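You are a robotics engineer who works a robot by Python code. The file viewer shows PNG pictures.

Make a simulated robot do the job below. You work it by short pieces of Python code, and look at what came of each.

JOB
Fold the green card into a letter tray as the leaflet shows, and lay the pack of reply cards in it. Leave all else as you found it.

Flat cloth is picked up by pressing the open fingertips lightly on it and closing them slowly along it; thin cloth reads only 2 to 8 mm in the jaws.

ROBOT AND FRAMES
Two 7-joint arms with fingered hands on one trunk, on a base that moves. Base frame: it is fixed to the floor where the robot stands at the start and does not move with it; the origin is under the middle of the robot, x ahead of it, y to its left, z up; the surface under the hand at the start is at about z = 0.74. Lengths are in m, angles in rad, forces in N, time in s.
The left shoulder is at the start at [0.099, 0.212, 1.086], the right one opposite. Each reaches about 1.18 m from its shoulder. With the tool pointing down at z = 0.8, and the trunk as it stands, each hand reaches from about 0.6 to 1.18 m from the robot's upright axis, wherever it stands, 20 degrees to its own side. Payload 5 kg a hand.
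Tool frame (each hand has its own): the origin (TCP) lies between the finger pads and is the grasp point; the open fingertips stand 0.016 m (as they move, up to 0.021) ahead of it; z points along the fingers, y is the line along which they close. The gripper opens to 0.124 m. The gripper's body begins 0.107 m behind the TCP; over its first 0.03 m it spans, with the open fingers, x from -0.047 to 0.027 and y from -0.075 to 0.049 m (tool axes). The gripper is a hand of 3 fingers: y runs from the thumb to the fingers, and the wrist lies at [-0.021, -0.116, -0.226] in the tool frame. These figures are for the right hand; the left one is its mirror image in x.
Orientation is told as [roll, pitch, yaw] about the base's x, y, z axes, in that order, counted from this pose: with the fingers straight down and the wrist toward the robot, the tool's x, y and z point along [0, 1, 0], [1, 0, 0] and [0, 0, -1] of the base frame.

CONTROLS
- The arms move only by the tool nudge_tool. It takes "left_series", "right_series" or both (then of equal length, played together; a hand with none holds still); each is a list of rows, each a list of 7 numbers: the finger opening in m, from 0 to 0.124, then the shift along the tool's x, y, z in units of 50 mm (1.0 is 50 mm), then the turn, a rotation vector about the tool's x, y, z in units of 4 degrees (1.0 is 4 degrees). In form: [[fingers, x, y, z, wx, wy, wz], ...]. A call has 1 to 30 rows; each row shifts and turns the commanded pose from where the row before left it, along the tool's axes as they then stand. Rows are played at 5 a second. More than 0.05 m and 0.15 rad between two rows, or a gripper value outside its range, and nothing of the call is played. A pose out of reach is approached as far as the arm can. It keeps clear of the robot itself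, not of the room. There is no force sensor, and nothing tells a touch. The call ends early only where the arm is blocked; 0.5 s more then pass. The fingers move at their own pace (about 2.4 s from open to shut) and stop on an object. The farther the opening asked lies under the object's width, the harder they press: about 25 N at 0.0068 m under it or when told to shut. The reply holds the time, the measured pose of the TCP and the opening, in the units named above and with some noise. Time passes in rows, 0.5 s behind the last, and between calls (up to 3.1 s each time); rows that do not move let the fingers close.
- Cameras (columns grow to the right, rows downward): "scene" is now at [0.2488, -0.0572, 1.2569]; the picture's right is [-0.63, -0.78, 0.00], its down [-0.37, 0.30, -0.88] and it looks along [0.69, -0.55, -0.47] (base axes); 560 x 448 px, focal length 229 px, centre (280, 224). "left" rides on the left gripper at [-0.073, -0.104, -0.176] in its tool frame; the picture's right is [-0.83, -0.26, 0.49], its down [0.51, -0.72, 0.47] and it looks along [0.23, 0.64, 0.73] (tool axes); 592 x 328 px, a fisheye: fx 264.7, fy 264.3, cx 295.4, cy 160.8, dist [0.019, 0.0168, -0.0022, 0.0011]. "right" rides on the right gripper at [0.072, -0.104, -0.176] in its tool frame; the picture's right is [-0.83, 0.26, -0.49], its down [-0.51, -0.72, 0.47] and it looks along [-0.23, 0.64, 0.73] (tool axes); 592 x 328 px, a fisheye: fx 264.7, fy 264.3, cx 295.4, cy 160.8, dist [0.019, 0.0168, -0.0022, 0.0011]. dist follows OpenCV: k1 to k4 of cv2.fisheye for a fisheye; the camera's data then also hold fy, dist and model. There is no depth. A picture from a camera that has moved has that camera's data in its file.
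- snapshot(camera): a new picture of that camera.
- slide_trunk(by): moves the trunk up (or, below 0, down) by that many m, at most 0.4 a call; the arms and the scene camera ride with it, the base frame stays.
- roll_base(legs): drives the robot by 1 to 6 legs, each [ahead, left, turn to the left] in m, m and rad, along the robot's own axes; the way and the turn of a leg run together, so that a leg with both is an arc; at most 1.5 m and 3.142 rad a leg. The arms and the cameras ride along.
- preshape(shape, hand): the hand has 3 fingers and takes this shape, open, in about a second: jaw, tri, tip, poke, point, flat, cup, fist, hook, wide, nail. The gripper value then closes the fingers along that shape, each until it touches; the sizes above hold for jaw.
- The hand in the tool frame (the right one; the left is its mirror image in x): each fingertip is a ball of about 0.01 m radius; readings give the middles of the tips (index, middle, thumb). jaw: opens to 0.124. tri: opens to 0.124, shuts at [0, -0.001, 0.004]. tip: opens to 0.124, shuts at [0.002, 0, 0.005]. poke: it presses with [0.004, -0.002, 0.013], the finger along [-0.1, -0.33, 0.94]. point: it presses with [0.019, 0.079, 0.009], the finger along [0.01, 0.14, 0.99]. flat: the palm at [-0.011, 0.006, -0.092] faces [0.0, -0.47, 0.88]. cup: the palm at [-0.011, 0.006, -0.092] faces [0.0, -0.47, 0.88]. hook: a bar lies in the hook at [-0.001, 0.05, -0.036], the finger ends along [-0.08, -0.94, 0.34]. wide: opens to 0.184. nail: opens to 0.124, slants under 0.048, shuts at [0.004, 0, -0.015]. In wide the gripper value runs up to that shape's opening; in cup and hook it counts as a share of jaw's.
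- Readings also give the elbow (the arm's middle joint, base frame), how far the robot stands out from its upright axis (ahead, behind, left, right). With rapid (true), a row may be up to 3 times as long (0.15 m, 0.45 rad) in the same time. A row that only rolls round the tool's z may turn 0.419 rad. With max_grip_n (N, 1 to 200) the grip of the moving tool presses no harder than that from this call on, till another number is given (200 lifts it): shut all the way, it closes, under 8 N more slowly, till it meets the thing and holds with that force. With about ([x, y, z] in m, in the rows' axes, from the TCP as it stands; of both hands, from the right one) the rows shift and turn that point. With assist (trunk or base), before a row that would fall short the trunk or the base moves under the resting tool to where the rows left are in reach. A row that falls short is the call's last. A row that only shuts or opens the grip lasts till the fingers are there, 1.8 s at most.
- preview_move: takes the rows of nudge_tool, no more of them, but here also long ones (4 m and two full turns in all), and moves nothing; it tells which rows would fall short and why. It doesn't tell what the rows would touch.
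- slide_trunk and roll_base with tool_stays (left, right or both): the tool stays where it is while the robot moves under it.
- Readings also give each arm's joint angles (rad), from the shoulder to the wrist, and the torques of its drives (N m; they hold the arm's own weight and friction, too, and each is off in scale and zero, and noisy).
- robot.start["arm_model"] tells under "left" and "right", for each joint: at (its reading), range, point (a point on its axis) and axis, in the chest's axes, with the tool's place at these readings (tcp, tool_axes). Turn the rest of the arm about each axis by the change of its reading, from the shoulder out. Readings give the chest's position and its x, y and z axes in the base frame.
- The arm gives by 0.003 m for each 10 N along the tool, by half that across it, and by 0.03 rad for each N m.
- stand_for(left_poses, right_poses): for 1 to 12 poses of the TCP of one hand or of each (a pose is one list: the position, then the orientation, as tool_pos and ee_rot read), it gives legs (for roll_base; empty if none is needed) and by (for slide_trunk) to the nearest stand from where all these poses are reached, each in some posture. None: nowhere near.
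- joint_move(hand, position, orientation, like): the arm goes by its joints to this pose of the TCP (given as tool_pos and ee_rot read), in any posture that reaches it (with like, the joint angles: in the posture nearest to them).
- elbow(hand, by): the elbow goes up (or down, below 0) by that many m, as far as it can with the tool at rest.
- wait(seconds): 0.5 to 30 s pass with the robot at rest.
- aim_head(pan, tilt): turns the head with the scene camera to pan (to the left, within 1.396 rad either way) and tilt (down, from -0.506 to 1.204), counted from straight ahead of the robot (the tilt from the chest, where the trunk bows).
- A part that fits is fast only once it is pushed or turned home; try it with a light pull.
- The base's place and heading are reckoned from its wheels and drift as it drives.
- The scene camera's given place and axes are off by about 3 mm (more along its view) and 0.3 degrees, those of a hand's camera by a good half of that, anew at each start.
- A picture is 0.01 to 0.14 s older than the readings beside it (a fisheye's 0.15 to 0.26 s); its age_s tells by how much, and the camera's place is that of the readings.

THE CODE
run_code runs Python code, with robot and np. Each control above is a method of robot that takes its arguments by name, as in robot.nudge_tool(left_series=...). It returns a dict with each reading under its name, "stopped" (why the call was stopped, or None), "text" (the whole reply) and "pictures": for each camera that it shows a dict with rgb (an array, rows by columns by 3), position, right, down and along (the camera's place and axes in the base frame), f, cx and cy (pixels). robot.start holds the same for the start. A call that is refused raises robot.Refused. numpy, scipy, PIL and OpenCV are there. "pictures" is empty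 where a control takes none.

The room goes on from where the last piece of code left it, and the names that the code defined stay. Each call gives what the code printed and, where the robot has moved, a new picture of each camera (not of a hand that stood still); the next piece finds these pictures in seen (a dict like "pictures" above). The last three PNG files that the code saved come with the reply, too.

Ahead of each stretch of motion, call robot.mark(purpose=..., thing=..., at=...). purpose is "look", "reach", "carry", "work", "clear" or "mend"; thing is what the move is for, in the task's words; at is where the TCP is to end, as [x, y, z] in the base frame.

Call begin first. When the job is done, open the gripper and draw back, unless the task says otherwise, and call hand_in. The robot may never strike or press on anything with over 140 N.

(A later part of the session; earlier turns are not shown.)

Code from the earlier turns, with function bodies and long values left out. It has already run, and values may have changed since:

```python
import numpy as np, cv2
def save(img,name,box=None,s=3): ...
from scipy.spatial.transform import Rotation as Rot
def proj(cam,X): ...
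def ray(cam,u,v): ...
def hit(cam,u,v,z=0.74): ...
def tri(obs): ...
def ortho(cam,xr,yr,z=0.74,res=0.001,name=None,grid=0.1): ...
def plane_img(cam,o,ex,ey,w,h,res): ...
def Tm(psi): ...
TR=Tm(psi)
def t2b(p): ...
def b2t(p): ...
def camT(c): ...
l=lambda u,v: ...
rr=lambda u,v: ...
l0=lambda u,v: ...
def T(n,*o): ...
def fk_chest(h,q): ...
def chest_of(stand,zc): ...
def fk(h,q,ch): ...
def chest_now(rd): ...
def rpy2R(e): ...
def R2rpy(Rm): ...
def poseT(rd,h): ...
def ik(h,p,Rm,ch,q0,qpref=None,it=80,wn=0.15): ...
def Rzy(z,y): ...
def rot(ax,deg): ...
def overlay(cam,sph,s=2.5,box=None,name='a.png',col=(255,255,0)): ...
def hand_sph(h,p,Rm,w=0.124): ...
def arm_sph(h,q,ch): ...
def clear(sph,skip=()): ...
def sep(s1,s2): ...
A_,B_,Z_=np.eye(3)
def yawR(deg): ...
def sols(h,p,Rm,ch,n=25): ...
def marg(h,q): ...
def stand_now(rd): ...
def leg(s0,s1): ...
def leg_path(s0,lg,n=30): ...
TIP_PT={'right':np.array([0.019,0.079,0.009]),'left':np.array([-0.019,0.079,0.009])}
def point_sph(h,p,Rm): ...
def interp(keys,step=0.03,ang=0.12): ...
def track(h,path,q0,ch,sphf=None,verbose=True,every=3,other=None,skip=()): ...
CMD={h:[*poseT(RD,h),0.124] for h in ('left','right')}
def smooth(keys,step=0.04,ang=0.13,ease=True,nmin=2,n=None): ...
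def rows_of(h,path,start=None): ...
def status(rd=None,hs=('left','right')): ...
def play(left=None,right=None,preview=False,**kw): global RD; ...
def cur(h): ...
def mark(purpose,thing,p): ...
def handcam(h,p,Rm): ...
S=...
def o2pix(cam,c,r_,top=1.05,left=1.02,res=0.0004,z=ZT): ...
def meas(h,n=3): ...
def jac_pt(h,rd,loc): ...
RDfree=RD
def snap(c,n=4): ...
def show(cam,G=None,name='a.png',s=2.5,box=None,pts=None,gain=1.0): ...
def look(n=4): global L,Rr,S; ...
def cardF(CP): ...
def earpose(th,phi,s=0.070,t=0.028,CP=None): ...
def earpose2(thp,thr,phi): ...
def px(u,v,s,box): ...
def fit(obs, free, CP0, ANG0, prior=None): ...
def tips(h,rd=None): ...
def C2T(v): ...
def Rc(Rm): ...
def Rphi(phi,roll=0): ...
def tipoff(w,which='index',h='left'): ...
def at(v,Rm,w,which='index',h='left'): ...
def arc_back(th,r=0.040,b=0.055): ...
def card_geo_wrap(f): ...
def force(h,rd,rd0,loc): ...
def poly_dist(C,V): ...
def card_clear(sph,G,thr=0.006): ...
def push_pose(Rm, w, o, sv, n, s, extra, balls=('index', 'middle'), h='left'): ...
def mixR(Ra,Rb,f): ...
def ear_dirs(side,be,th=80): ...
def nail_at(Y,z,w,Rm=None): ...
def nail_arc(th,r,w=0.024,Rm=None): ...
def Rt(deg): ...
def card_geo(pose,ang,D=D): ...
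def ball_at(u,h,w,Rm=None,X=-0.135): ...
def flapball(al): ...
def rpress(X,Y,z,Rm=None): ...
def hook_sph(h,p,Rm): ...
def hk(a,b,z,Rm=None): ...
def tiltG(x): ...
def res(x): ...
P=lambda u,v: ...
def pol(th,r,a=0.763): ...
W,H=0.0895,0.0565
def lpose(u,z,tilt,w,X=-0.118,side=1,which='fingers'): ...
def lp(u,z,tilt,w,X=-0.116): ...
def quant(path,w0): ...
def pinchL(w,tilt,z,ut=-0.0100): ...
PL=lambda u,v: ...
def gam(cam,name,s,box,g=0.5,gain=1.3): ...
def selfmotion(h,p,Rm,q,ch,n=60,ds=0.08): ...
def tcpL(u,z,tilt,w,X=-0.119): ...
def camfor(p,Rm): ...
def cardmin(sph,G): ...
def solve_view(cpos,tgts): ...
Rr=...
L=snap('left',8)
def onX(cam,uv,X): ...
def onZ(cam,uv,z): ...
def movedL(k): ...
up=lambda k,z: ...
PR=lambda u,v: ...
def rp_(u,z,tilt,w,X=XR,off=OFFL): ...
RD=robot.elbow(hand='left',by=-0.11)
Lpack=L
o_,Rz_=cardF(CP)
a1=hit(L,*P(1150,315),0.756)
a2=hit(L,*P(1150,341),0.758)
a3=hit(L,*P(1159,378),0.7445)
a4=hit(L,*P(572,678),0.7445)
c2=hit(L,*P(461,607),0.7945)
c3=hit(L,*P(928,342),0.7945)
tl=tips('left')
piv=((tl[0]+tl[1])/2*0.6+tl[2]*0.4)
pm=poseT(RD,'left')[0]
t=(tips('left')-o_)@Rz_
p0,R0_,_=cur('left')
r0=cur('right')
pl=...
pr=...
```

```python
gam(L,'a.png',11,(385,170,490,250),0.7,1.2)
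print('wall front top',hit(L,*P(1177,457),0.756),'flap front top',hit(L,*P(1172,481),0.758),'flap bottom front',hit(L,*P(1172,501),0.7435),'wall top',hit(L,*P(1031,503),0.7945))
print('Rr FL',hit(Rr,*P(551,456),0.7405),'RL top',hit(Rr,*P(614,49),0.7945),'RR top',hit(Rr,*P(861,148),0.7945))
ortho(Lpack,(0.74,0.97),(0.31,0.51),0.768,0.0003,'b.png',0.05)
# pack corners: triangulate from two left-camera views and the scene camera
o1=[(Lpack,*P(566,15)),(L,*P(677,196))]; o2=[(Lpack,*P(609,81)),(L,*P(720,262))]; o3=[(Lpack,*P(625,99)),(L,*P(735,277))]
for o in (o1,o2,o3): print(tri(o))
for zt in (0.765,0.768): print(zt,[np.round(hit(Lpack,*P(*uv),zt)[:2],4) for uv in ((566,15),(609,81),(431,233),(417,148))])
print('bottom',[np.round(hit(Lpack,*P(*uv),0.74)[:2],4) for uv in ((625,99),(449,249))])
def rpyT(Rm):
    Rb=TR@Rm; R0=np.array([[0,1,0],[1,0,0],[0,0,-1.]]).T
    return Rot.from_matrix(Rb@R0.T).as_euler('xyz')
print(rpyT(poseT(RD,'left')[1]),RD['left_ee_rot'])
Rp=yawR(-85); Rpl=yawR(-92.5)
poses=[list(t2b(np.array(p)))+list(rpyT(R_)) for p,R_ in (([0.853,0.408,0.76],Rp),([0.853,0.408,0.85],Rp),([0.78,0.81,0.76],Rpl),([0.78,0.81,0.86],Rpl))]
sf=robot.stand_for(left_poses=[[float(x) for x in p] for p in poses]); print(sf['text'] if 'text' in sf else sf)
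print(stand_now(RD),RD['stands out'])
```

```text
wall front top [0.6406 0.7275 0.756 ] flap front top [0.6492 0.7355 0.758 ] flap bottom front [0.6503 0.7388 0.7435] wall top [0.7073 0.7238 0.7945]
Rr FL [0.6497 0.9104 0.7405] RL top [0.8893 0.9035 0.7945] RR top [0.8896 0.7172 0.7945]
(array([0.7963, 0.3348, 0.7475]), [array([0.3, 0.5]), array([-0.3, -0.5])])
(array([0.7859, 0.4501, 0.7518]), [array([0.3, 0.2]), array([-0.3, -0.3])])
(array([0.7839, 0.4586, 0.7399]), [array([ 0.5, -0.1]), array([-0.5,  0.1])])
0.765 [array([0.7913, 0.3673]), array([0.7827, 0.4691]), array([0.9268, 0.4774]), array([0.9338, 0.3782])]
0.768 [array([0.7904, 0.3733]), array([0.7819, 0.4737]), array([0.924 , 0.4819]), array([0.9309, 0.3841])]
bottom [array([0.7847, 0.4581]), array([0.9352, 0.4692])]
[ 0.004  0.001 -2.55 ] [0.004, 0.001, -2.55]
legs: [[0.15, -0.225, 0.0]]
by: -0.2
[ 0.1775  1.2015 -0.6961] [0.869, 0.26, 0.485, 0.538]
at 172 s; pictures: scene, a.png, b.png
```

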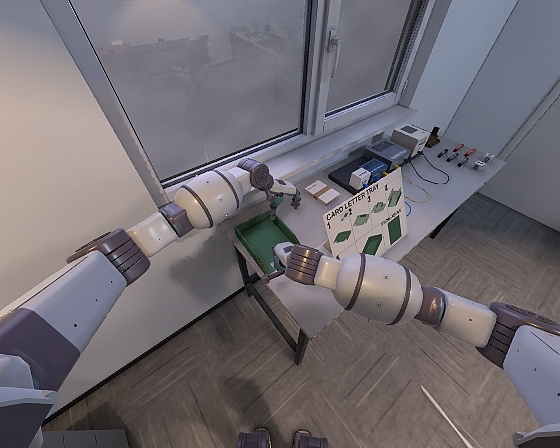

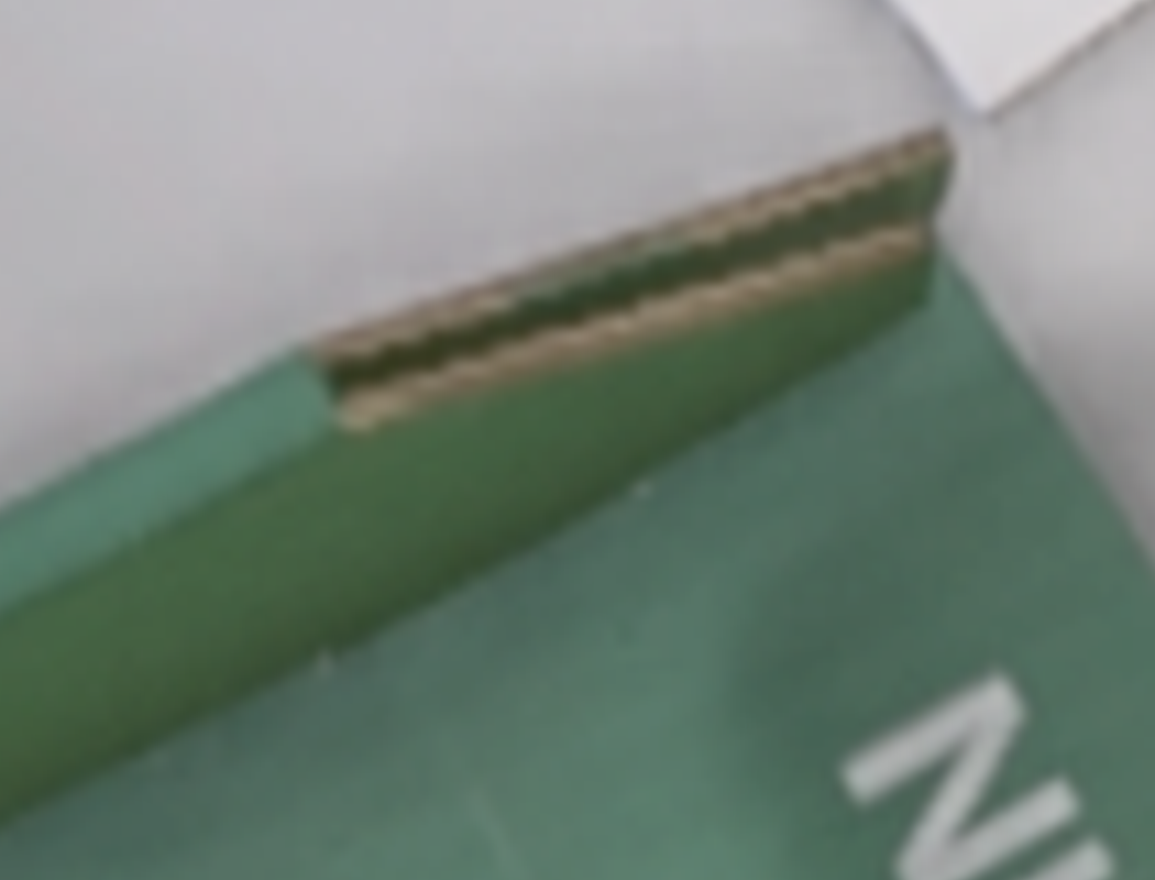

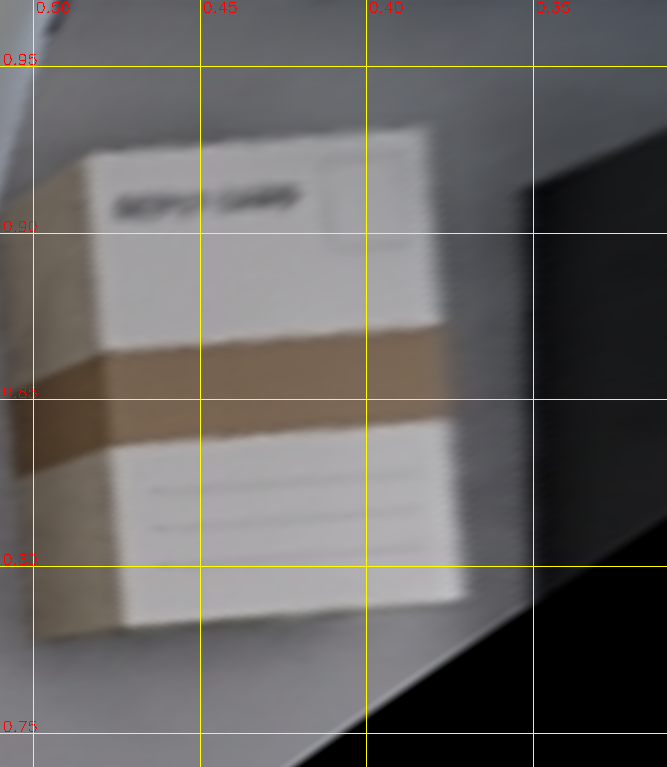

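```python
PK=np.array([0.863,0.4106,0.749]); Rp=yawR(-86)
x=robot.preview_move(left_series=rows_of('left',[(np.array([0.86,0.41,0.85]),Rp,0.124),(np.array([0.86,0.41,0.758]),Rp,0.124)])); print(x['text'])
s0=stand_now(RD); ch0=chest_now(RD); ql=np.array(RD['left_joint angles']); qr=np.array(RD['right_joint angles'])
def ch_at(s):
    M=Tm(s[2]-s0[2]); return (np.r_[s[:2],0]+M@(ch0[0]-np.r_[s0[:2],0]),M@ch0[1])
def dtable(s): return np.hypot(max(0.385-s[0],0),max(s[1]-0.928,0))
targets=[(np.array([0.86,0.41,0.757]),Rp),(np.array([0.86,0.41,0.85]),Rp),(np.array([0.78,0.815,0.85]),yawR(-92)),(np.array([0.78,0.815,0.76]),yawR(-92))]
res_=[]
for a in np.arange(0.05,0.56,0.05):
  for b in np.arange(0.85,1.26,0.05):
    for hd in (-30,-45,-60,-75,-90):
        s=np.array([a,b,np.radians(hd)])
        if dtable(s)<0.265: continue
        ch=ch_at(s); sh=fk('left',ql,ch)[2][1]
        if np.linalg.norm(sh-[0.88,0.526,0.985])>0.93: continue
        q=ql.copy(); ok=True; cm=9; q4=[]
        for p,Rm in targets:
            q,e=ik('left',p,Rm,ch,q,it=60)
            if e>1e-3: ok=False; break
            cl=clear(arm_sph('left',q,ch)); cm=min(cm,min(cl.values())); q4.append(q[3])
        if ok: res_.append((round(np.hypot(a-s0[0],b-s0[1])+0.25*abs(s[2]-s0[2]),3),round(a,2),round(b,2),hd,round(dtable(s),3),round(cm,3),round(min(q4),2)))
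res_.sort()
for r_ in res_[:25]: print(tuple(float(v) for v in r_))
```

```text
left hand would fall short: row 1, 2 (row 1: the arm is stretched; short by 0.125 m and 0.052 rad; the last pose is in reach with the trunk moved by -0.3 m; with assist the robot looks for a place from which the rows are in reach)
left fingertips at the last pose, as now bent (base frame): [[0.782, -0.501, 0.753], [0.797, -0.519, 0.754], [0.876, -0.434, 0.754]]
(0.209, 0.2, 1.15, -75.0, 0.289, 0.088, 0.69)
(0.212, 0.15, 1.15, -75.0, 0.323, 0.121, 0.37)
(0.226, 0.25, 1.2, -75.0, 0.304, 0.041, 0.57)
(0.241, 0.2, 1.2, -90.0, 0.329, 0.076, 0.72)
(0.246, 0.15, 1.2, -90.0, 0.359, 0.127, 0.44)
(0.258, 0.15, 1.1, -75.0, 0.291, 0.126, 0.75)
(0.26, 0.35, 1.2, -60.0, 0.274, 0.006, 0.48)
(0.275, 0.2, 1.15, -90.0, 0.289, 0.077, 0.95)
(0.276, 0.3, 1.2, -75.0, 0.285, -0.005, 0.76)
(0.281, 0.1, 1.1, -75.0, 0.333, 0.11, 0.45)
(0.285, 0.1, 0.95, -45.0, 0.286, 0.086, 0.51)
(0.285, 0.3, 1.25, -75.0, 0.333, 0.001, 0.24)
(0.291, 0.25, 1.2, -90.0, 0.304, 0.027, 0.89)
(0.304, 0.1, 1.0, -60.0, 0.294, 0.116, 0.68)
(0.306, 0.25, 1.25, -90.0, 0.349, 0.027, 0.61)
(0.31, 0.4, 1.2, -60.0, 0.272, -0.031, 0.66)
(0.312, 0.1, 1.15, -90.0, 0.361, 0.125, 0.5)
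(0.323, 0.1, 1.05, -75.0, 0.31, 0.129, 0.77)
(0.324, 0.15, 1.1, -90.0, 0.291, 0.125, 0.98)
(0.326, 0.35, 1.2, -75.0, 0.274, -0.048, 0.89)
(0.332, 0.35, 1.25, -75.0, 0.324, -0.041, 0.57)
(0.334, 0.1, 0.9, -45.0, 0.285, 0.103, 0.78)
(0.341, 0.3, 1.2, -90.0, 0.285, -0.022, 1.02)
(0.345, 0.5, 1.2, -45.0, 0.272, -0.052, 0.43)
(0.346, 0.1, 1.1, -90.0, 0.333, 0.13, 0.79)
at 172 s; pictures: scene
```

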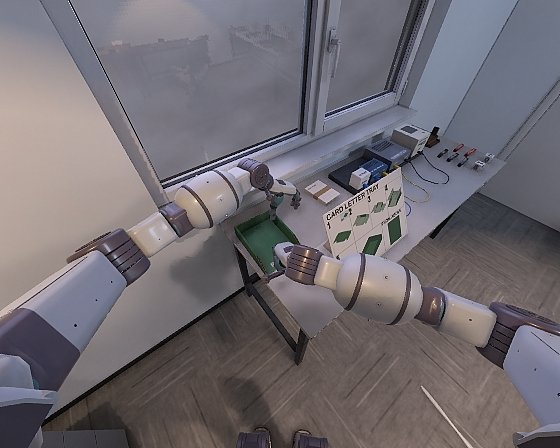

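```python
s1=np.array([0.185,1.165,np.radians(-83)]); lg=leg(s0,s1); print(lg)
def pitchR(yw,pit):
    Rm=yawR(yw); ax=Rm[:,0]; R1=rot(ax,pit)@Rm
    return R1 if R1[:,2]@Rm[:,1]>0 else rot(ax,-pit)@Rm
Rrest=pitchR(-42,25); prest=np.array([0.30,0.80,0.80])
r0=cur('right')
pr=smooth([r0,(np.array([0.47,0.875,0.825]),pitchR(-30,10),0.124),(np.array([0.36,0.85,0.82]),pitchR(-38,20),0.124),(prest,Rrest,0.124)],step=0.045)
qs=track('right',pr,qr,ch0,sphf=point_sph,every=1)
x=play(right=pr,preview=True)
spR=arm_sph('right',qs[-1],ch0)+hand_sph('right',prest,Rrest,0.124)
q=ql.copy(); pl0=cur('left')
for s in leg_path(s0,lg,7):
    M=Tm(s[2]-s0[2]); sp=[(np.r_[s[:2],0]+M@(c-np.r_[s0[:2],0]),r_) for c,r_ in spR]; cl=clear(sp); k=min(cl,key=cl.get)
    ch=ch_at(s); q,e=ik('left',pl0[0],pl0[1],ch,q); cl2=clear(arm_sph('left',q,ch)); k2=min(cl2,key=cl2.get)
    print(np.round(s,2),'R',k,round(cl[k],3),'L',np.round(q,2),k2,round(cl2[k2],3),np.round(fk('left',q,ch)[2][3],2))
pth=smooth([pl0,(np.array([0.86,0.45,0.86]),Rp,0.124),(np.array([0.86,0.41,0.80]),Rp,0.124),(np.array([0.86,0.41,0.752]),Rp,0.124)])
qs=track('left',pth,q,ch,skip=('table',))
pth=smooth([pth[-1],(np.array([0.86,0.42,0.83]),Rp,0.105),(np.array([0.79,0.80,0.84]),yawR(-92),0.105),(np.array([0.79,0.815,0.756]),yawR(-92),0.105)])
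qs=track('left',pth,qs[-1],ch,skip=('table',))
```

```text
[0.03644174710119875, -0.01112727756050939, -0.7525543677521749]
0 [0.578 0.868 0.814] [ 0.81  0.63 -1.27  2.07  0.18 -1.31  1.11] e0.000 m0.44 table 0.065 el [0.08 0.67 1.04] 
1 [0.55  0.872 0.819] [ 0.77  0.67 -1.28  2.14  0.1  -1.32  1.15] e0.000 m0.37 table 0.072 el [0.05 0.67 1.03] 
2 [0.511 0.875 0.823] [ 0.7   0.74 -1.29  2.23 -0.03 -1.33  1.22] e0.000 m0.28 table 0.081 el [0.01 0.67 1.04] 
3 [0.472 0.875 0.825] [ 0.63  0.81 -1.31  2.3  -0.16 -1.32  1.29] e0.000 m0.21 table 0.087 el [-0.03  0.67  1.04] 
4 [0.434 0.872 0.824] [ 0.55  0.87 -1.32  2.35 -0.31 -1.32  1.37] e0.000 m0.16 leg 0.090 el [-0.07  0.68  1.05] 
5 [0.396 0.863 0.823] [ 0.47  0.94 -1.33  2.38 -0.46 -1.32  1.46] e0.000 m0.13 leg 0.090 el [-0.11  0.68  1.07] 
6 [0.36 0.85 0.82] [ 0.4   1.01 -1.34  2.39 -0.62 -1.31  1.57] e0.000 m0.12 leg 0.095 el [-0.14  0.68  1.09] 
7 [0.328 0.829 0.813] [ 0.34  1.08 -1.35  2.38 -0.72 -1.29  1.68] e0.000 m0.13 table 0.091 el [-0.17  0.68  1.11] 
8 [0.308 0.81  0.804] [ 0.31  1.13 -1.35  2.35 -0.79 -1.27  1.76] e0.000 m0.16 table 0.085 el [-0.18  0.68  1.13] 
9 [0.3 0.8 0.8] [ 0.3   1.14 -1.35  2.34 -0.82 -1.27  1.8 ] e0.000 m0.18 table 0.084 el [-0.19  0.68  1.13] 
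10 rows; every row is in reach
right fingertips at the last pose, as now bent (base frame): [[0.837, 0.141, 0.833], [0.819, 0.252, 0.86], [0.848, 0.19, 0.845]]
[ 0.18  1.2  -0.7 ] R table 0.081 L [ 1.08  0.45 -1.04  1.32  1.09 -0.95 -0.24] wall2 0.188 [0.72 1.26 1.1 ]
[ 0.18  1.2  -0.82] R table 0.109 L [ 1.02  0.62 -1.    1.44  1.07 -0.93 -0.16] wall2 0.177 [0.74 1.26 1.1 ]
[ 0.18  1.19 -0.95] R table 0.153 L [ 0.95  0.78 -0.95  1.54  1.07 -0.89 -0.08] wall2 0.165 [0.77 1.27 1.11]
[ 0.18  1.18 -1.07] R table 0.204 L [ 0.85  0.95 -0.89  1.63  1.08 -0.83  0.01] wall2 0.148 [0.8  1.27 1.14]
[ 0.19  1.18 -1.2 ] R table 0.258 L [ 0.73  1.13 -0.84  1.71  1.09 -0.74  0.1 ] wall2 0.129 [0.83 1.26 1.18]
[ 0.19  1.17 -1.32] R table 0.314 L [ 0.58  1.32 -0.81  1.78  1.09 -0.59  0.24] wall2 0.109 [0.85 1.24 1.24]
[ 0.18  1.16 -1.45] R table 0.351 L [ 0.4   1.53 -0.81  1.84  1.01 -0.39  0.48] wall2 0.092 [0.87 1.19 1.32]
0 [0.801 0.699 0.853] [ 0.42  1.5  -0.8   1.81  1.05 -0.42  0.42] e0.000 m0.70 wall2 0.093 el [0.87 1.19 1.31] 
3 [0.832 0.598 0.858] [ 0.62  1.27 -0.75  1.56  1.2  -0.63  0.15] e0.000 m0.95 wall2 0.112 el [0.85 1.13 1.22] 
6 [0.858 0.484 0.86 ] [ 0.85  1.02 -0.75  1.23  1.19 -0.78 -0.03] e0.000 m1.20 sill 0.086 el [0.81 1.03 1.16] 
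9 [0.86  0.41  0.795] [ 0.99  0.78 -0.77  0.83  1.2  -0.73 -0.25] e0.000 m0.79 tray 0.037 el [0.74 0.94 1.13] 
11 [0.86  0.41  0.752] [ 0.99  0.71 -0.76  0.7   1.25 -0.67 -0.36] e0.000 m0.66 tray 0.030 el [0.72 0.92 1.12] 
0 [0.86  0.41  0.766] [ 0.99  0.74 -0.76  0.75  1.23 -0.69 -0.31] e0.000 m0.71 tray 0.033 el [0.73 0.93 1.12] 
3 [0.854 0.461 0.834] [ 0.89  0.94 -0.76  1.12  1.18 -0.76 -0.08] e0.000 m1.09 sill 0.090 el [0.79 1.   1.15] 
6 [0.831 0.575 0.838] [ 0.64  1.19 -0.74  1.49  1.16 -0.65  0.13] e0.000 m1.02 sill 0.114 el [0.84 1.11 1.19] 
9 [0.809 0.69  0.839] [ 0.38  1.45 -0.74  1.76  1.05 -0.44  0.4 ] e0.000 m0.75 wall2 0.096 el [0.87 1.19 1.29] 
12 [0.79  0.803 0.837] [ 0.32  1.69 -0.97  1.95  0.4  -0.2   1.12] e0.000 m0.56 wall2 0.093 el [0.87 1.21 1.39] 
15 [0.79  0.815 0.756] [ 0.38  1.55 -1.1   1.84  0.09 -0.19  1.35] e0.000 m0.68 wall2 0.093 el [0.87 1.2  1.33]
at 172 s; pictures: scene
```

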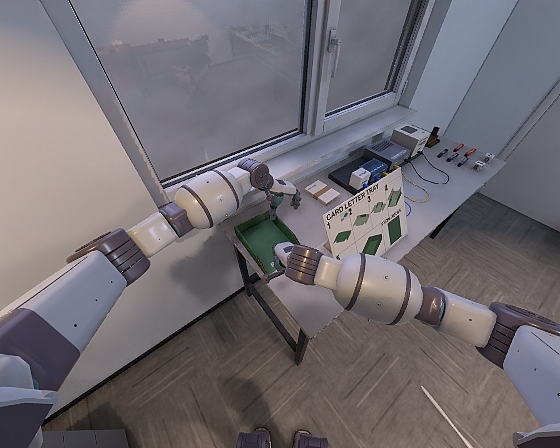

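```python
mark('clear','letter tray (right hand draws back)',prest)
play(right=pr)
RD=robot.preshape(shape='jaw',hand='right')
mark('reach','pack of reply cards',[0.862,0.41,0.756])
RD=robot.roll_base(legs=[[float(v) for v in lg]],tool_stays='left'); print(RD['stopped'],stand_now(RD),np.degrees(stand_now(RD)[2]))
if not RD['stopped']:
    RD=robot.aim_head(pan=0.75,tilt=0.8)
pR,RR_=poseT(RD,'right'); CMD['right']=[pR,RR_,0.124]
status(RD)
look(4)
gam(L,'a.png',2.5,None,0.8,1.2); gam(S,'b.png',2.5,None,0.9,1.1)
```

```text
right p [0.3002 0.8027 0.7974] err mm [ 0.2  2.7 -2.6] rot deg [0.3 0.  0.1] w 0.1189 q [ 0.3   1.14 -1.35  2.33 -0.82 -1.26  1.8 ] el [-0.19  0.68  1.13] table 0.323
None [ 0.183   1.1616 -1.4381] -82.39527927237141
left p [0.8018 0.71   0.851 ] err mm [ 5.2 -2.  -1.7] rot deg [-0.1 -0.2  0.6] w 0.0956 q [ 0.43  1.52 -0.83  1.83  0.99 -0.4   0.49] el [0.87 1.19 1.32] wall2 0.09
right p [0.0081 0.7857 0.7974] err mm [0. 0. 0.] rot deg [0. 0. 0.] w 0.1177 q [ 0.3   1.14 -1.35  2.33 -0.82 -1.26  1.8 ] el [-0.44  1.03  1.13] table 0.481
at 184 s; pictures: scene, right, left, a.png, b.png
```

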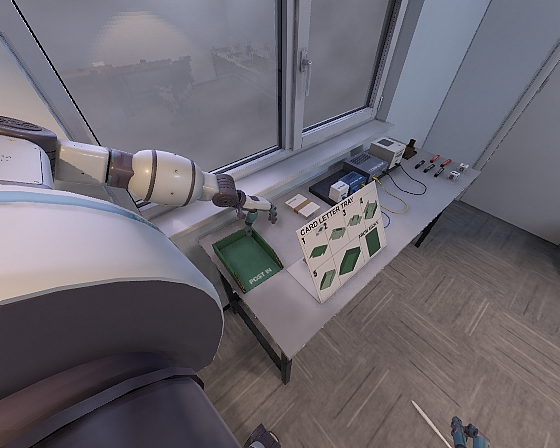

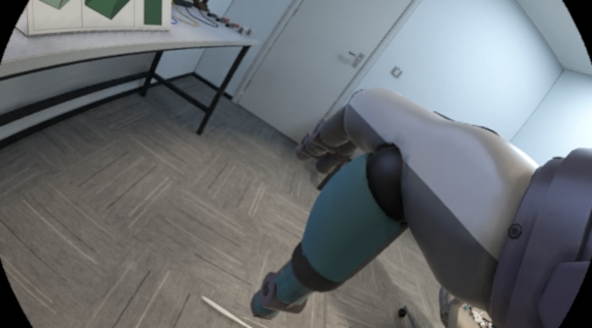

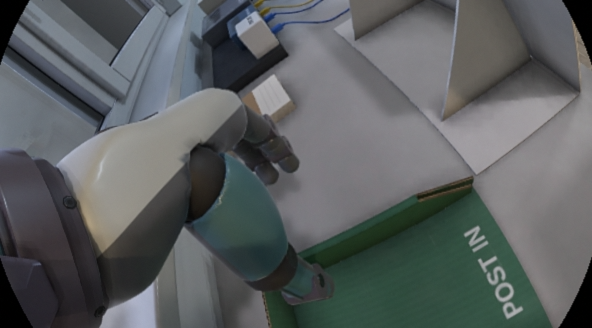

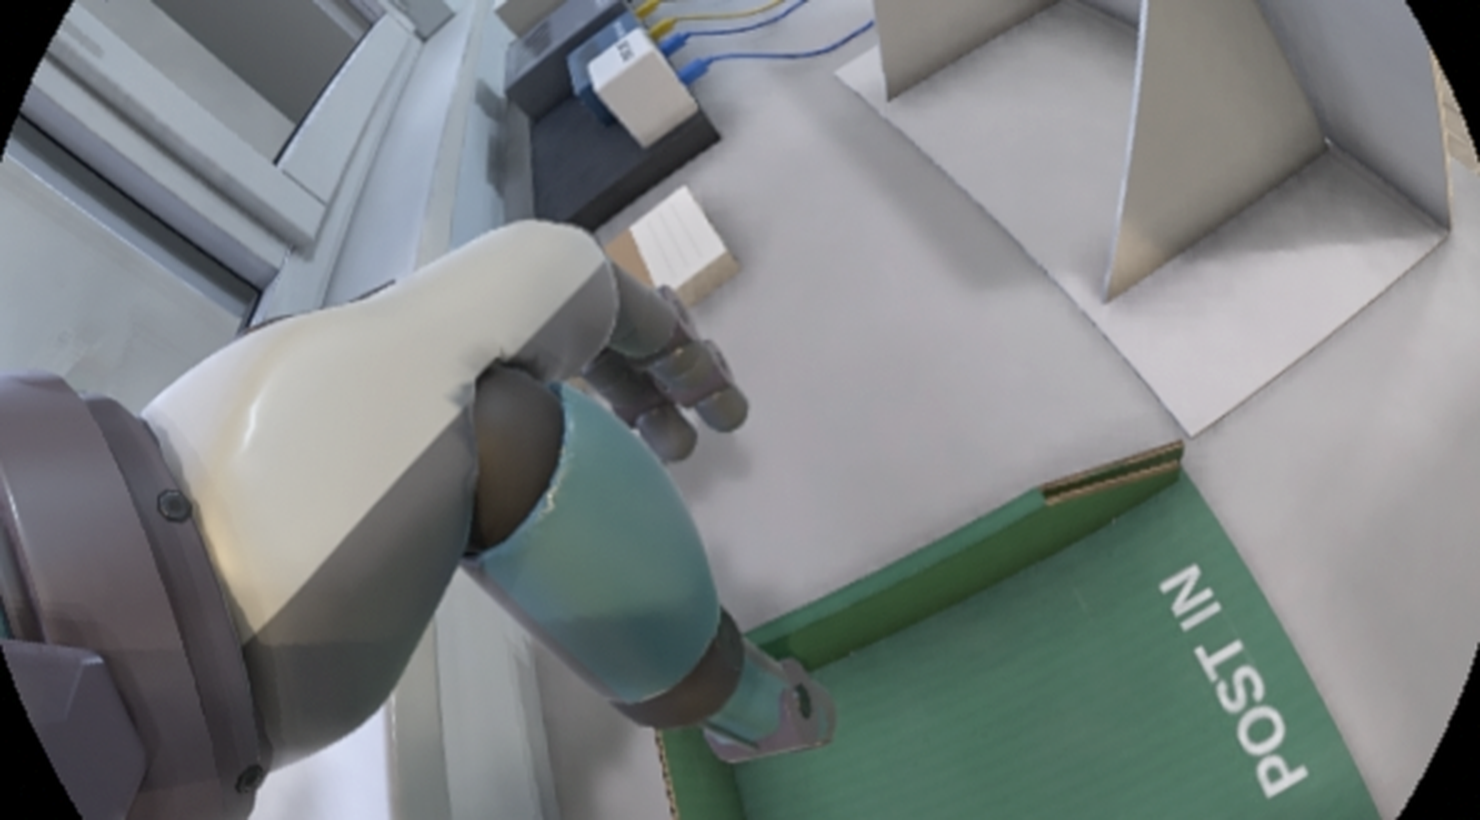

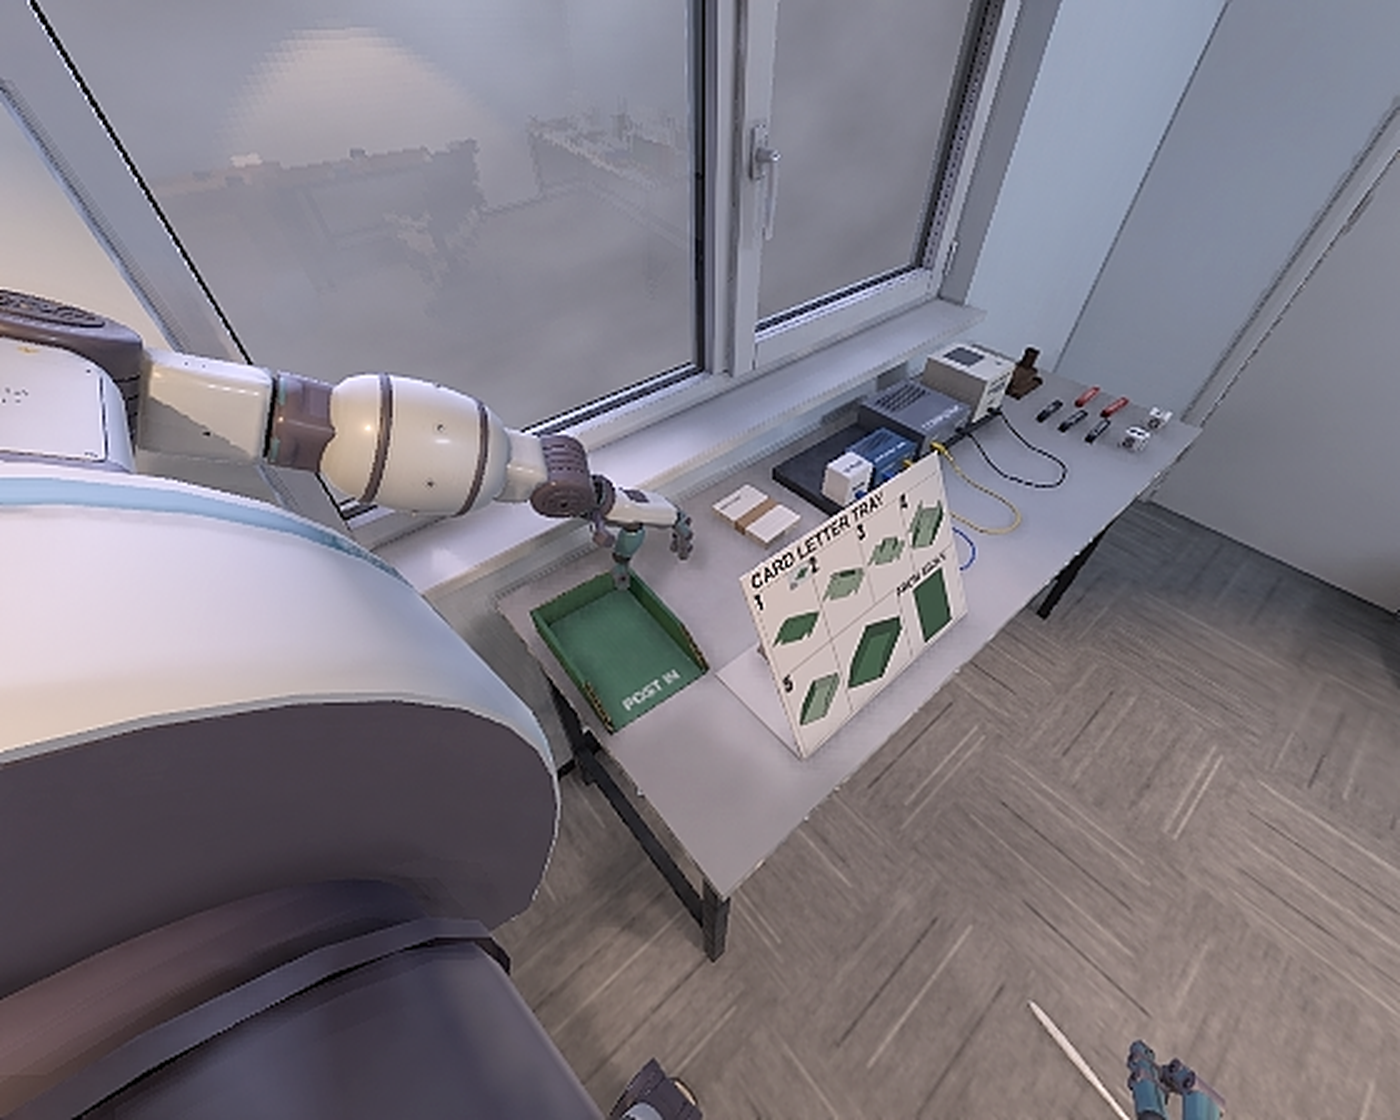

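```python
d1=hit(L,*P(1183,443),0.756)[:2]-[0.6406,0.7275]; d2=hit(L,*P(726,251),0.758)[:2]-[0.7846,0.458]; d3=hit(L,*P(683,185),0.758)[:2]-[0.7934,0.353]
print('drift',d1,d2,d3)
Ltray=L; Stray=S
dd=(d1+d2)/2; dd=np.clip(dd,-0.015,0.015)
PK=np.array([0.863+d2[0],0.4106+dd[1],0.749])
p0=cur('left')
ph=np.array([PK[0]-0.003,PK[1]+0.004,0.812])
pl=smooth([p0,(np.array([0.84,0.53,0.85]),yawR(-87),0.124),(ph+[0,0.015,0.018],Rp,0.124),(ph,Rp,0.124)],step=0.04)
x=play(left=pl+[(ph+[0,-0.004,-0.058],Rp,0.124)],preview=True)
mark('reach','pack of reply cards',[PK[0],PK[1],0.755])
play(left=pl)
look(5)
ortho(L,(0.74,0.97),(0.30,0.52),0.758,0.0003,'b.png',0.05)
show(L,None,'a.png',2.5,pts=tips('left'),gain=1.2); show(S,None,'c.png',6,(240,160,370,260))
print(tips('left'))
```

```text
drift [ 0.0014 -0.0008] [ 0.0011 -0.0014] [ 0.0009 -0.0035]
11 rows; every row is in reach
left fingertips at the last pose, as now bent (base frame): [[0.786, -0.508, 0.75], [0.802, -0.527, 0.751], [0.881, -0.44, 0.751]]
left p [0.871  0.4141 0.8128] err mm [10.   0.6  0.8] rot deg [-0.1 -0.   0.7] w 0.117 q [ 0.99  0.81 -0.78  0.87  1.2  -0.74 -0.21] el [0.76 0.94 1.14] sill 0.15
[[0.8676 0.3423 0.8088]
 [0.8927 0.3439 0.8073]
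 [0.8655 0.4863 0.8107]]
at 190 s; pictures: scene, left, b.png, a.png, c.png
```

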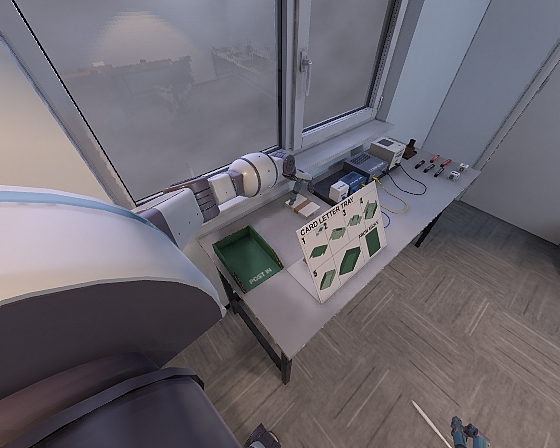

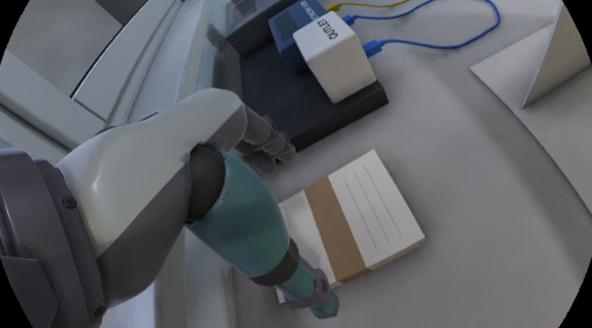

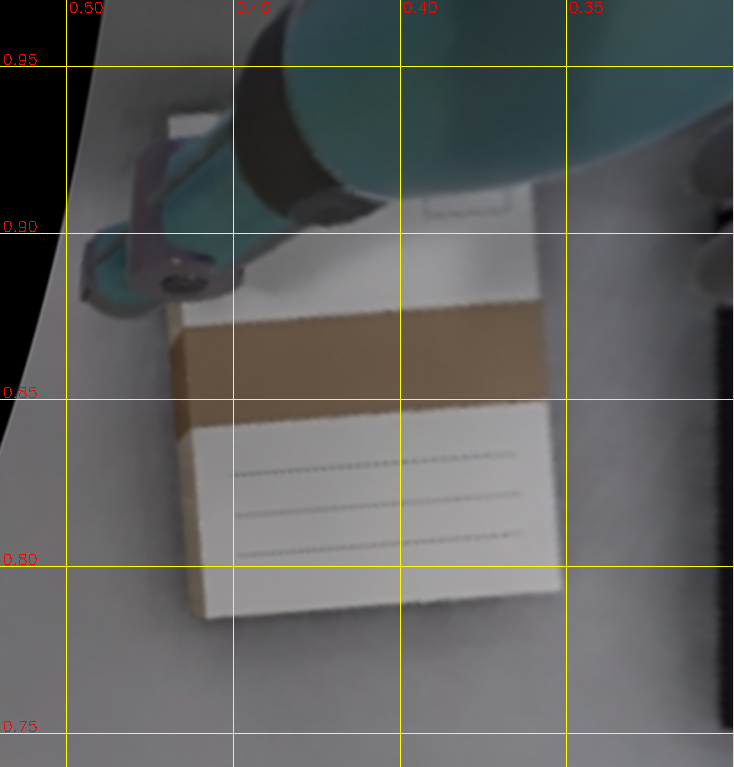

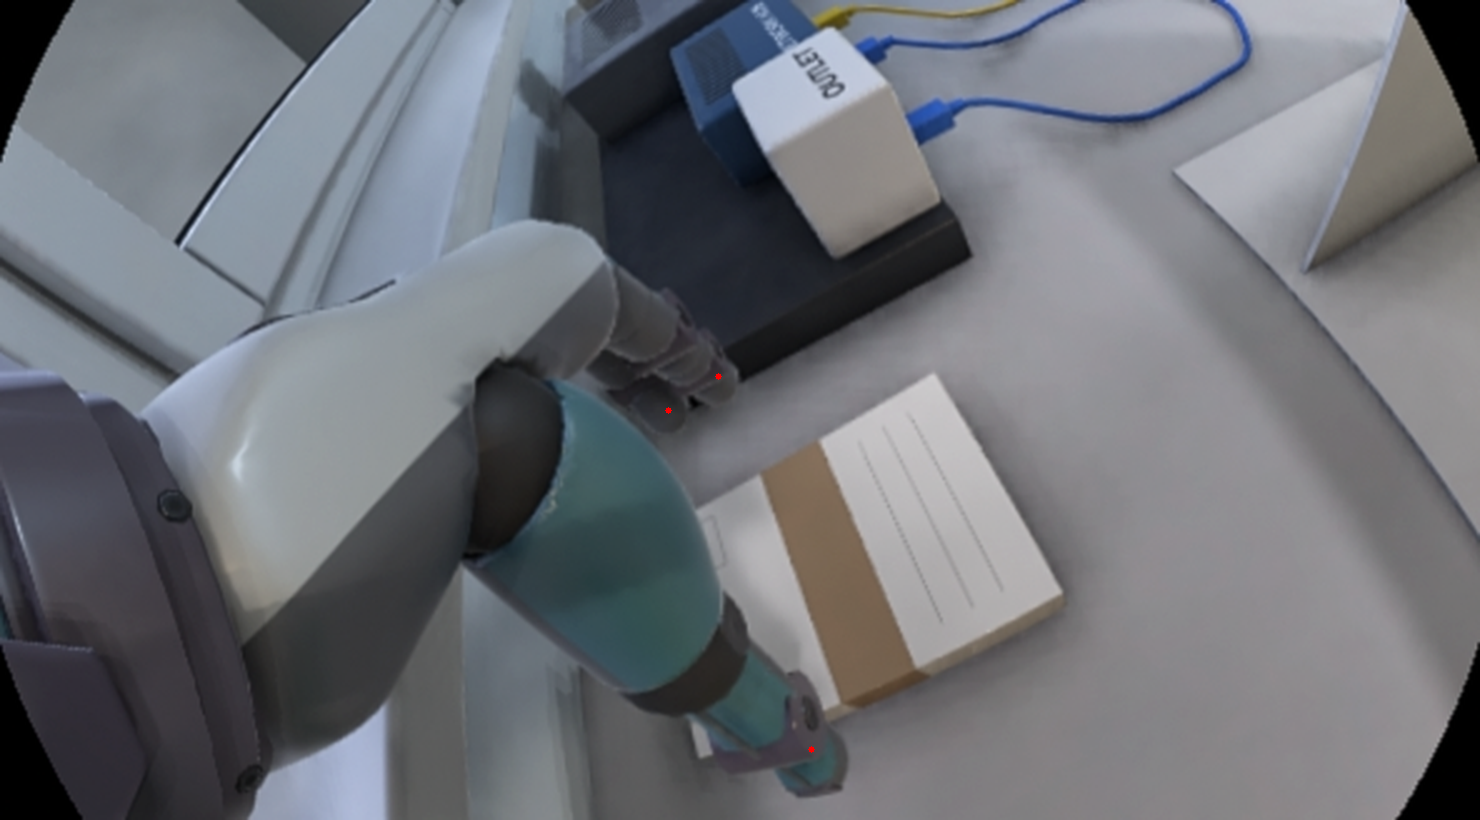

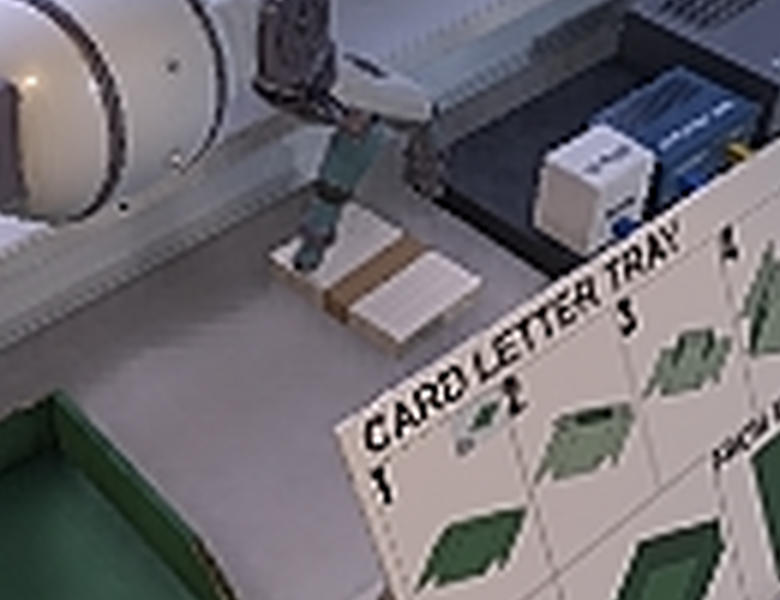

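```python
pm,Rm_=poseT(RD,'left'); CMD['left']=[pm-[0.0015,0.001,0.0],Rm_,0.124]
Rg=rot(Z_,4.3)@rot(A_,-1.2)@yawR(-90); pg=np.array([0.860,0.4125,0.7545])
pl=smooth([cur('left'),(pg+[0,0,0.028],Rg,0.124),(pg,Rg,0.124)],step=0.016)
play(left=pl); print(tips('left'),RD['left_grip_width'])
look(2); show(L,None,'a.png',2.5,pts=tips('left'),gain=1.2)
tl=tips('left'); mid=((tl[0]+tl[1])/2+tl[2])/2
assert abs(mid[1]-0.4123)<0.006 and tl[:,2].max()<0.7575, (mid,tl)
mark('reach','pack of reply cards (grip)',pg)
play(left=[(pg,Rg,0.094)]*3,max_grip_n=25); print(RD['left_grip_width'],RD['left_fingertips'])
assert 0.098<RD['left_grip_width']<0.112
mark('carry','pack of reply cards',[0.787,0.811,0.758])
pl=[(pg+[-0.0002*i*i,0.0003*i*i,dz],Rg,0.094) for i,dz in enumerate((0.004,0.012,0.025,0.040,0.052,0.058))]
play(left=pl); print(RD['left_grip_width'],RD['left_fingertips'])
look(3); show(L,None,'b.png',2.5,gain=1.2); show(S,None,'c.png',6,(240,160,370,260))
```

```text
left p [0.8607 0.414  0.7531] err mm [ 0.7  1.5 -1.4] rot deg [ 0.1 -0.3 -0.2] w 0.117 q [ 0.97  0.73 -0.76  0.74  1.24 -0.65 -0.32] el [0.73 0.93 1.12] sill 0.119
[[0.8565 0.3421 0.7503]
 [0.8817 0.3435 0.749 ]
 [0.856  0.4862 0.7497]] 0.117
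left p [0.8615 0.4149 0.7547] err mm [1.5 2.4 0.2] rot deg [ 0.5 -0.3 -0.2] w 0.0996 q [ 0.97  0.73 -0.76  0.75  1.23 -0.66 -0.32] el [0.73 0.93 1.11] sill 0.12
0.0996 [[-0.0095, 0.0576, 0.0051], [0.0169, 0.0586, 0.0052], [-0.0008, -0.061, 0.0033]]
left p [0.857  0.4216 0.8107] err mm [ 2.   1.6 -1.8] rot deg [ 0.1 -0.3 -0.2] w 0.0987 q [ 0.96  0.84 -0.8   0.96  1.18 -0.72 -0.14] el [0.77 0.96 1.14] sill 0.151
0.0987 [[-0.0087, 0.0588, 0.0051], [0.0169, 0.0586, 0.0052], [-0.0008, -0.061, 0.0033]]
at 198 s; pictures: scene, left, a.png, b.png, c.png
```

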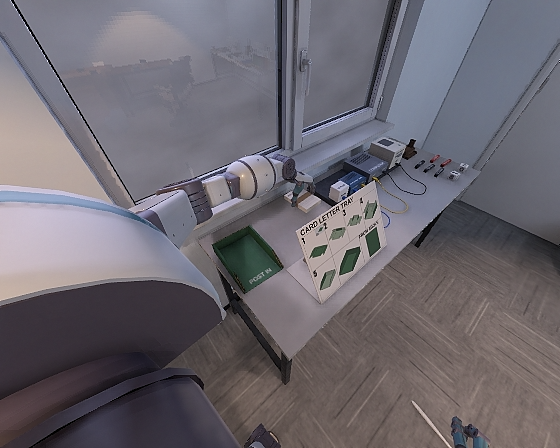

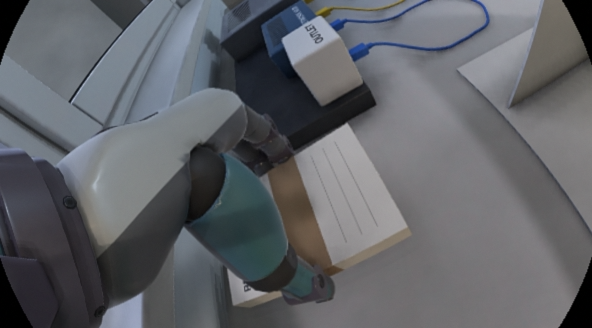

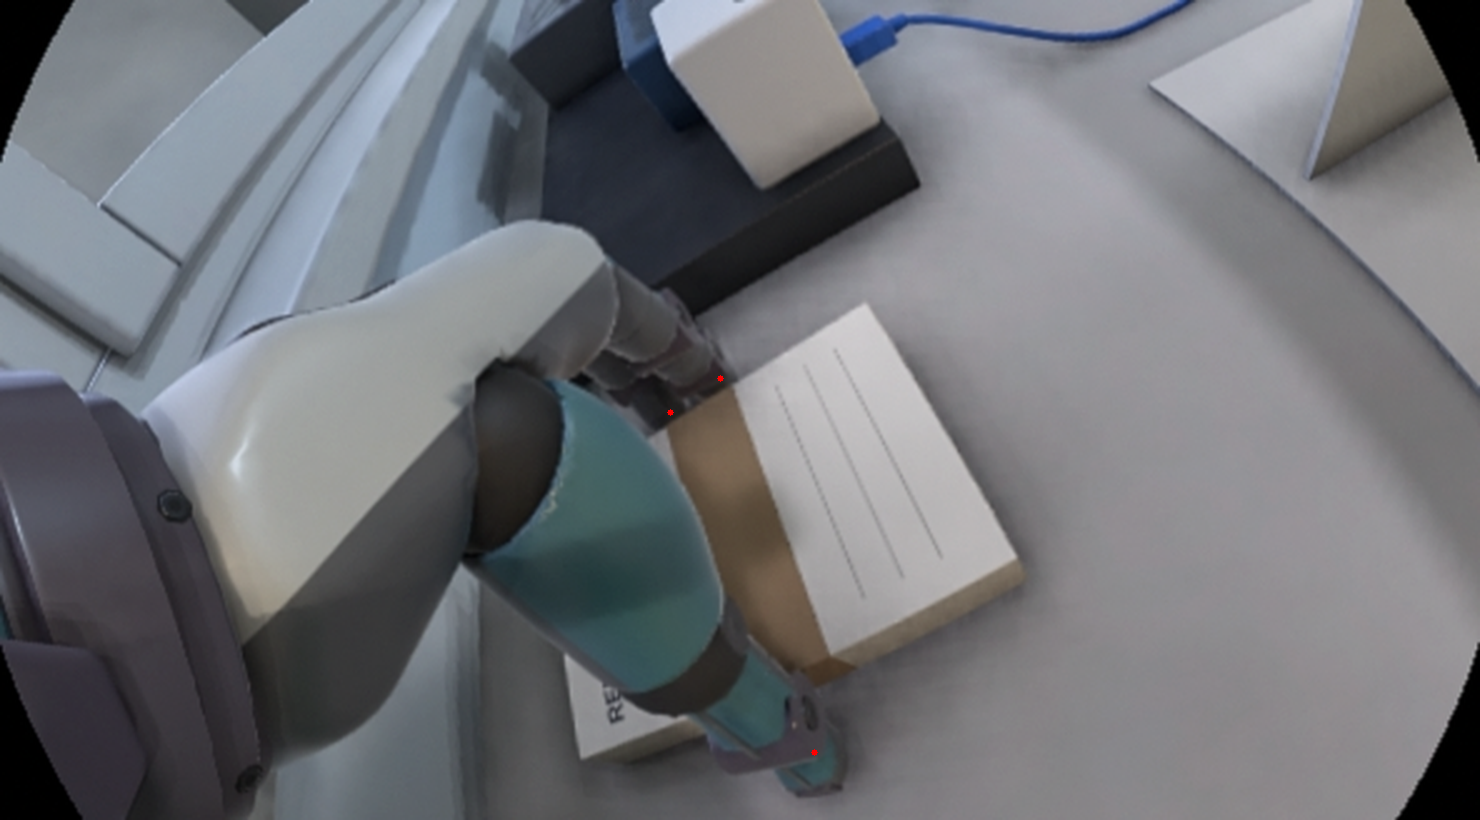

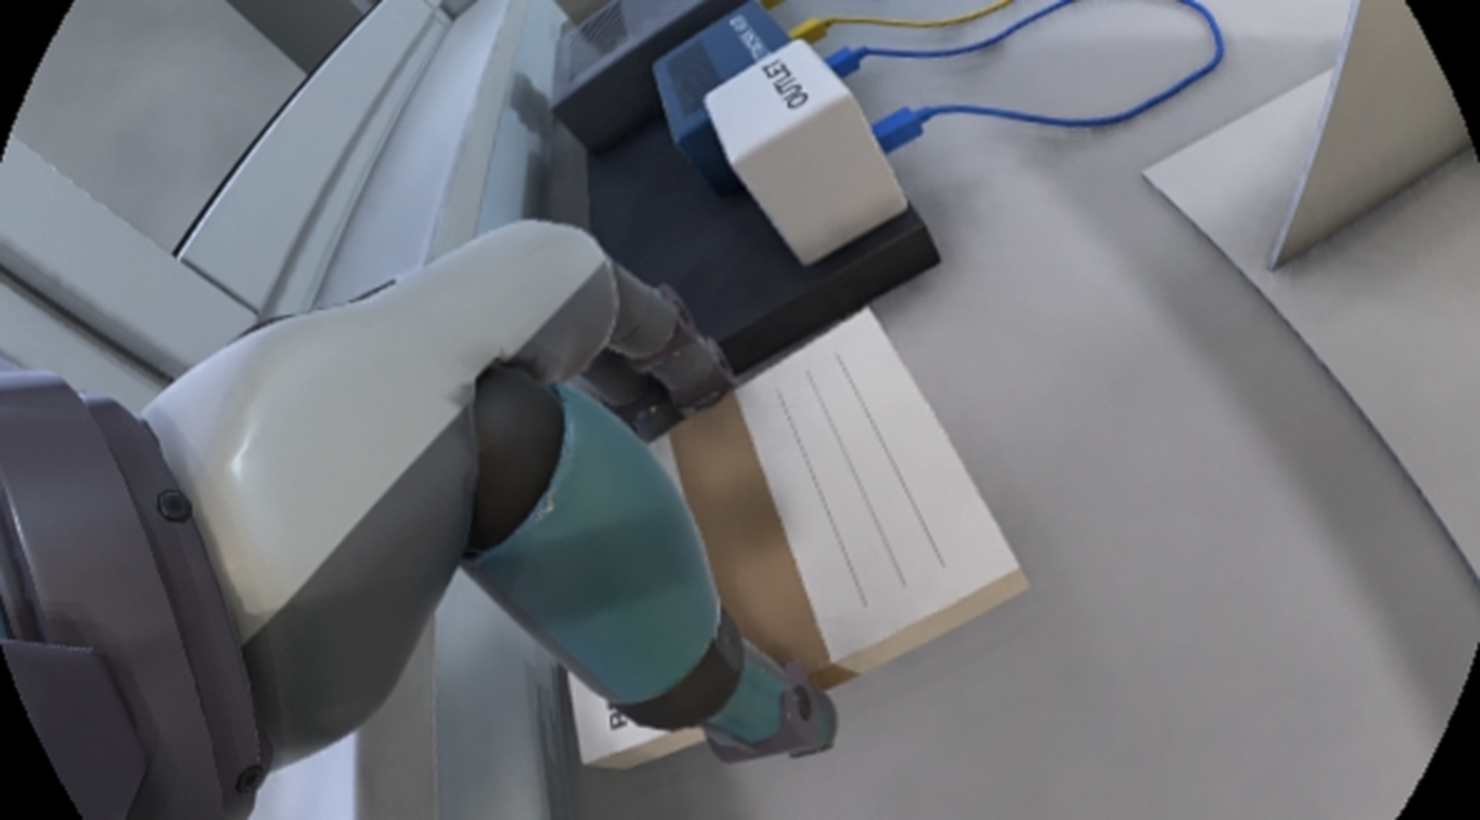

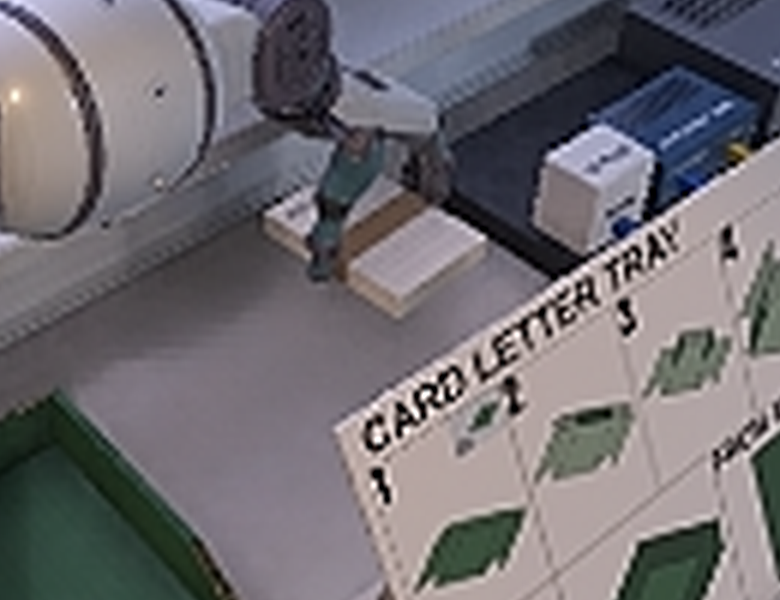

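```python
Rpl=rot(Z_,-2.7)@rot(A_,-1.2)@yawR(-90); ppl=np.array([0.785,0.812,0.7565])
pl=smooth([cur('left'),(np.array([0.835,0.52,0.838]),mixR(Rg,Rpl,0.3),0.094),(np.array([0.795,0.70,0.843]),mixR(Rg,Rpl,0.8),0.094),(ppl+[0,-0.012,0.080],Rpl,0.094),(ppl+[0,0,0.070],Rpl,0.094)],step=0.034)
x=play(left=pl+[(ppl+[0,0,0.035],Rpl,0.094),(ppl,Rpl,0.094)],preview=True)
assert 'every row is in reach' in x['text']
play(left=pl); print(RD['left_grip_width'],RD['left_fingertips'])
look(5); show(L,None,'a.png',2.5,gain=1.3); show(S,None,'c.png',6,(190,190,320,300))
ortho(L,(0.61,0.92),(0.69,0.95),0.7425,0.0003,'b.png',0.05)
print(tips('left'))
```

```text
16 rows; every row is in reach
left fingertips at the last pose, as now bent (base frame): [[1.062, -0.202, 0.752], [1.075, -0.224, 0.752], [1.168, -0.146, 0.75]]
left p [0.784  0.8109 0.8249] err mm [-1.  -1.1 -1.6] rot deg [-0.2 -0.1  0.2] w 0.0987 q [ 0.37  1.66 -1.05  1.96  0.17 -0.2   1.32] el [0.87 1.22 1.38] wall2 0.088
0.0987 [[-0.0087, 0.0588, 0.0051], [0.0155, 0.0592, 0.0051], [0.0005, -0.0606, 0.0043]]
[[0.7727 0.7524 0.8212]
 [0.7968 0.7509 0.8213]
 [0.7872 0.8713 0.8191]]
at 204 s; pictures: scene, left, a.png, c.png, b.png
```

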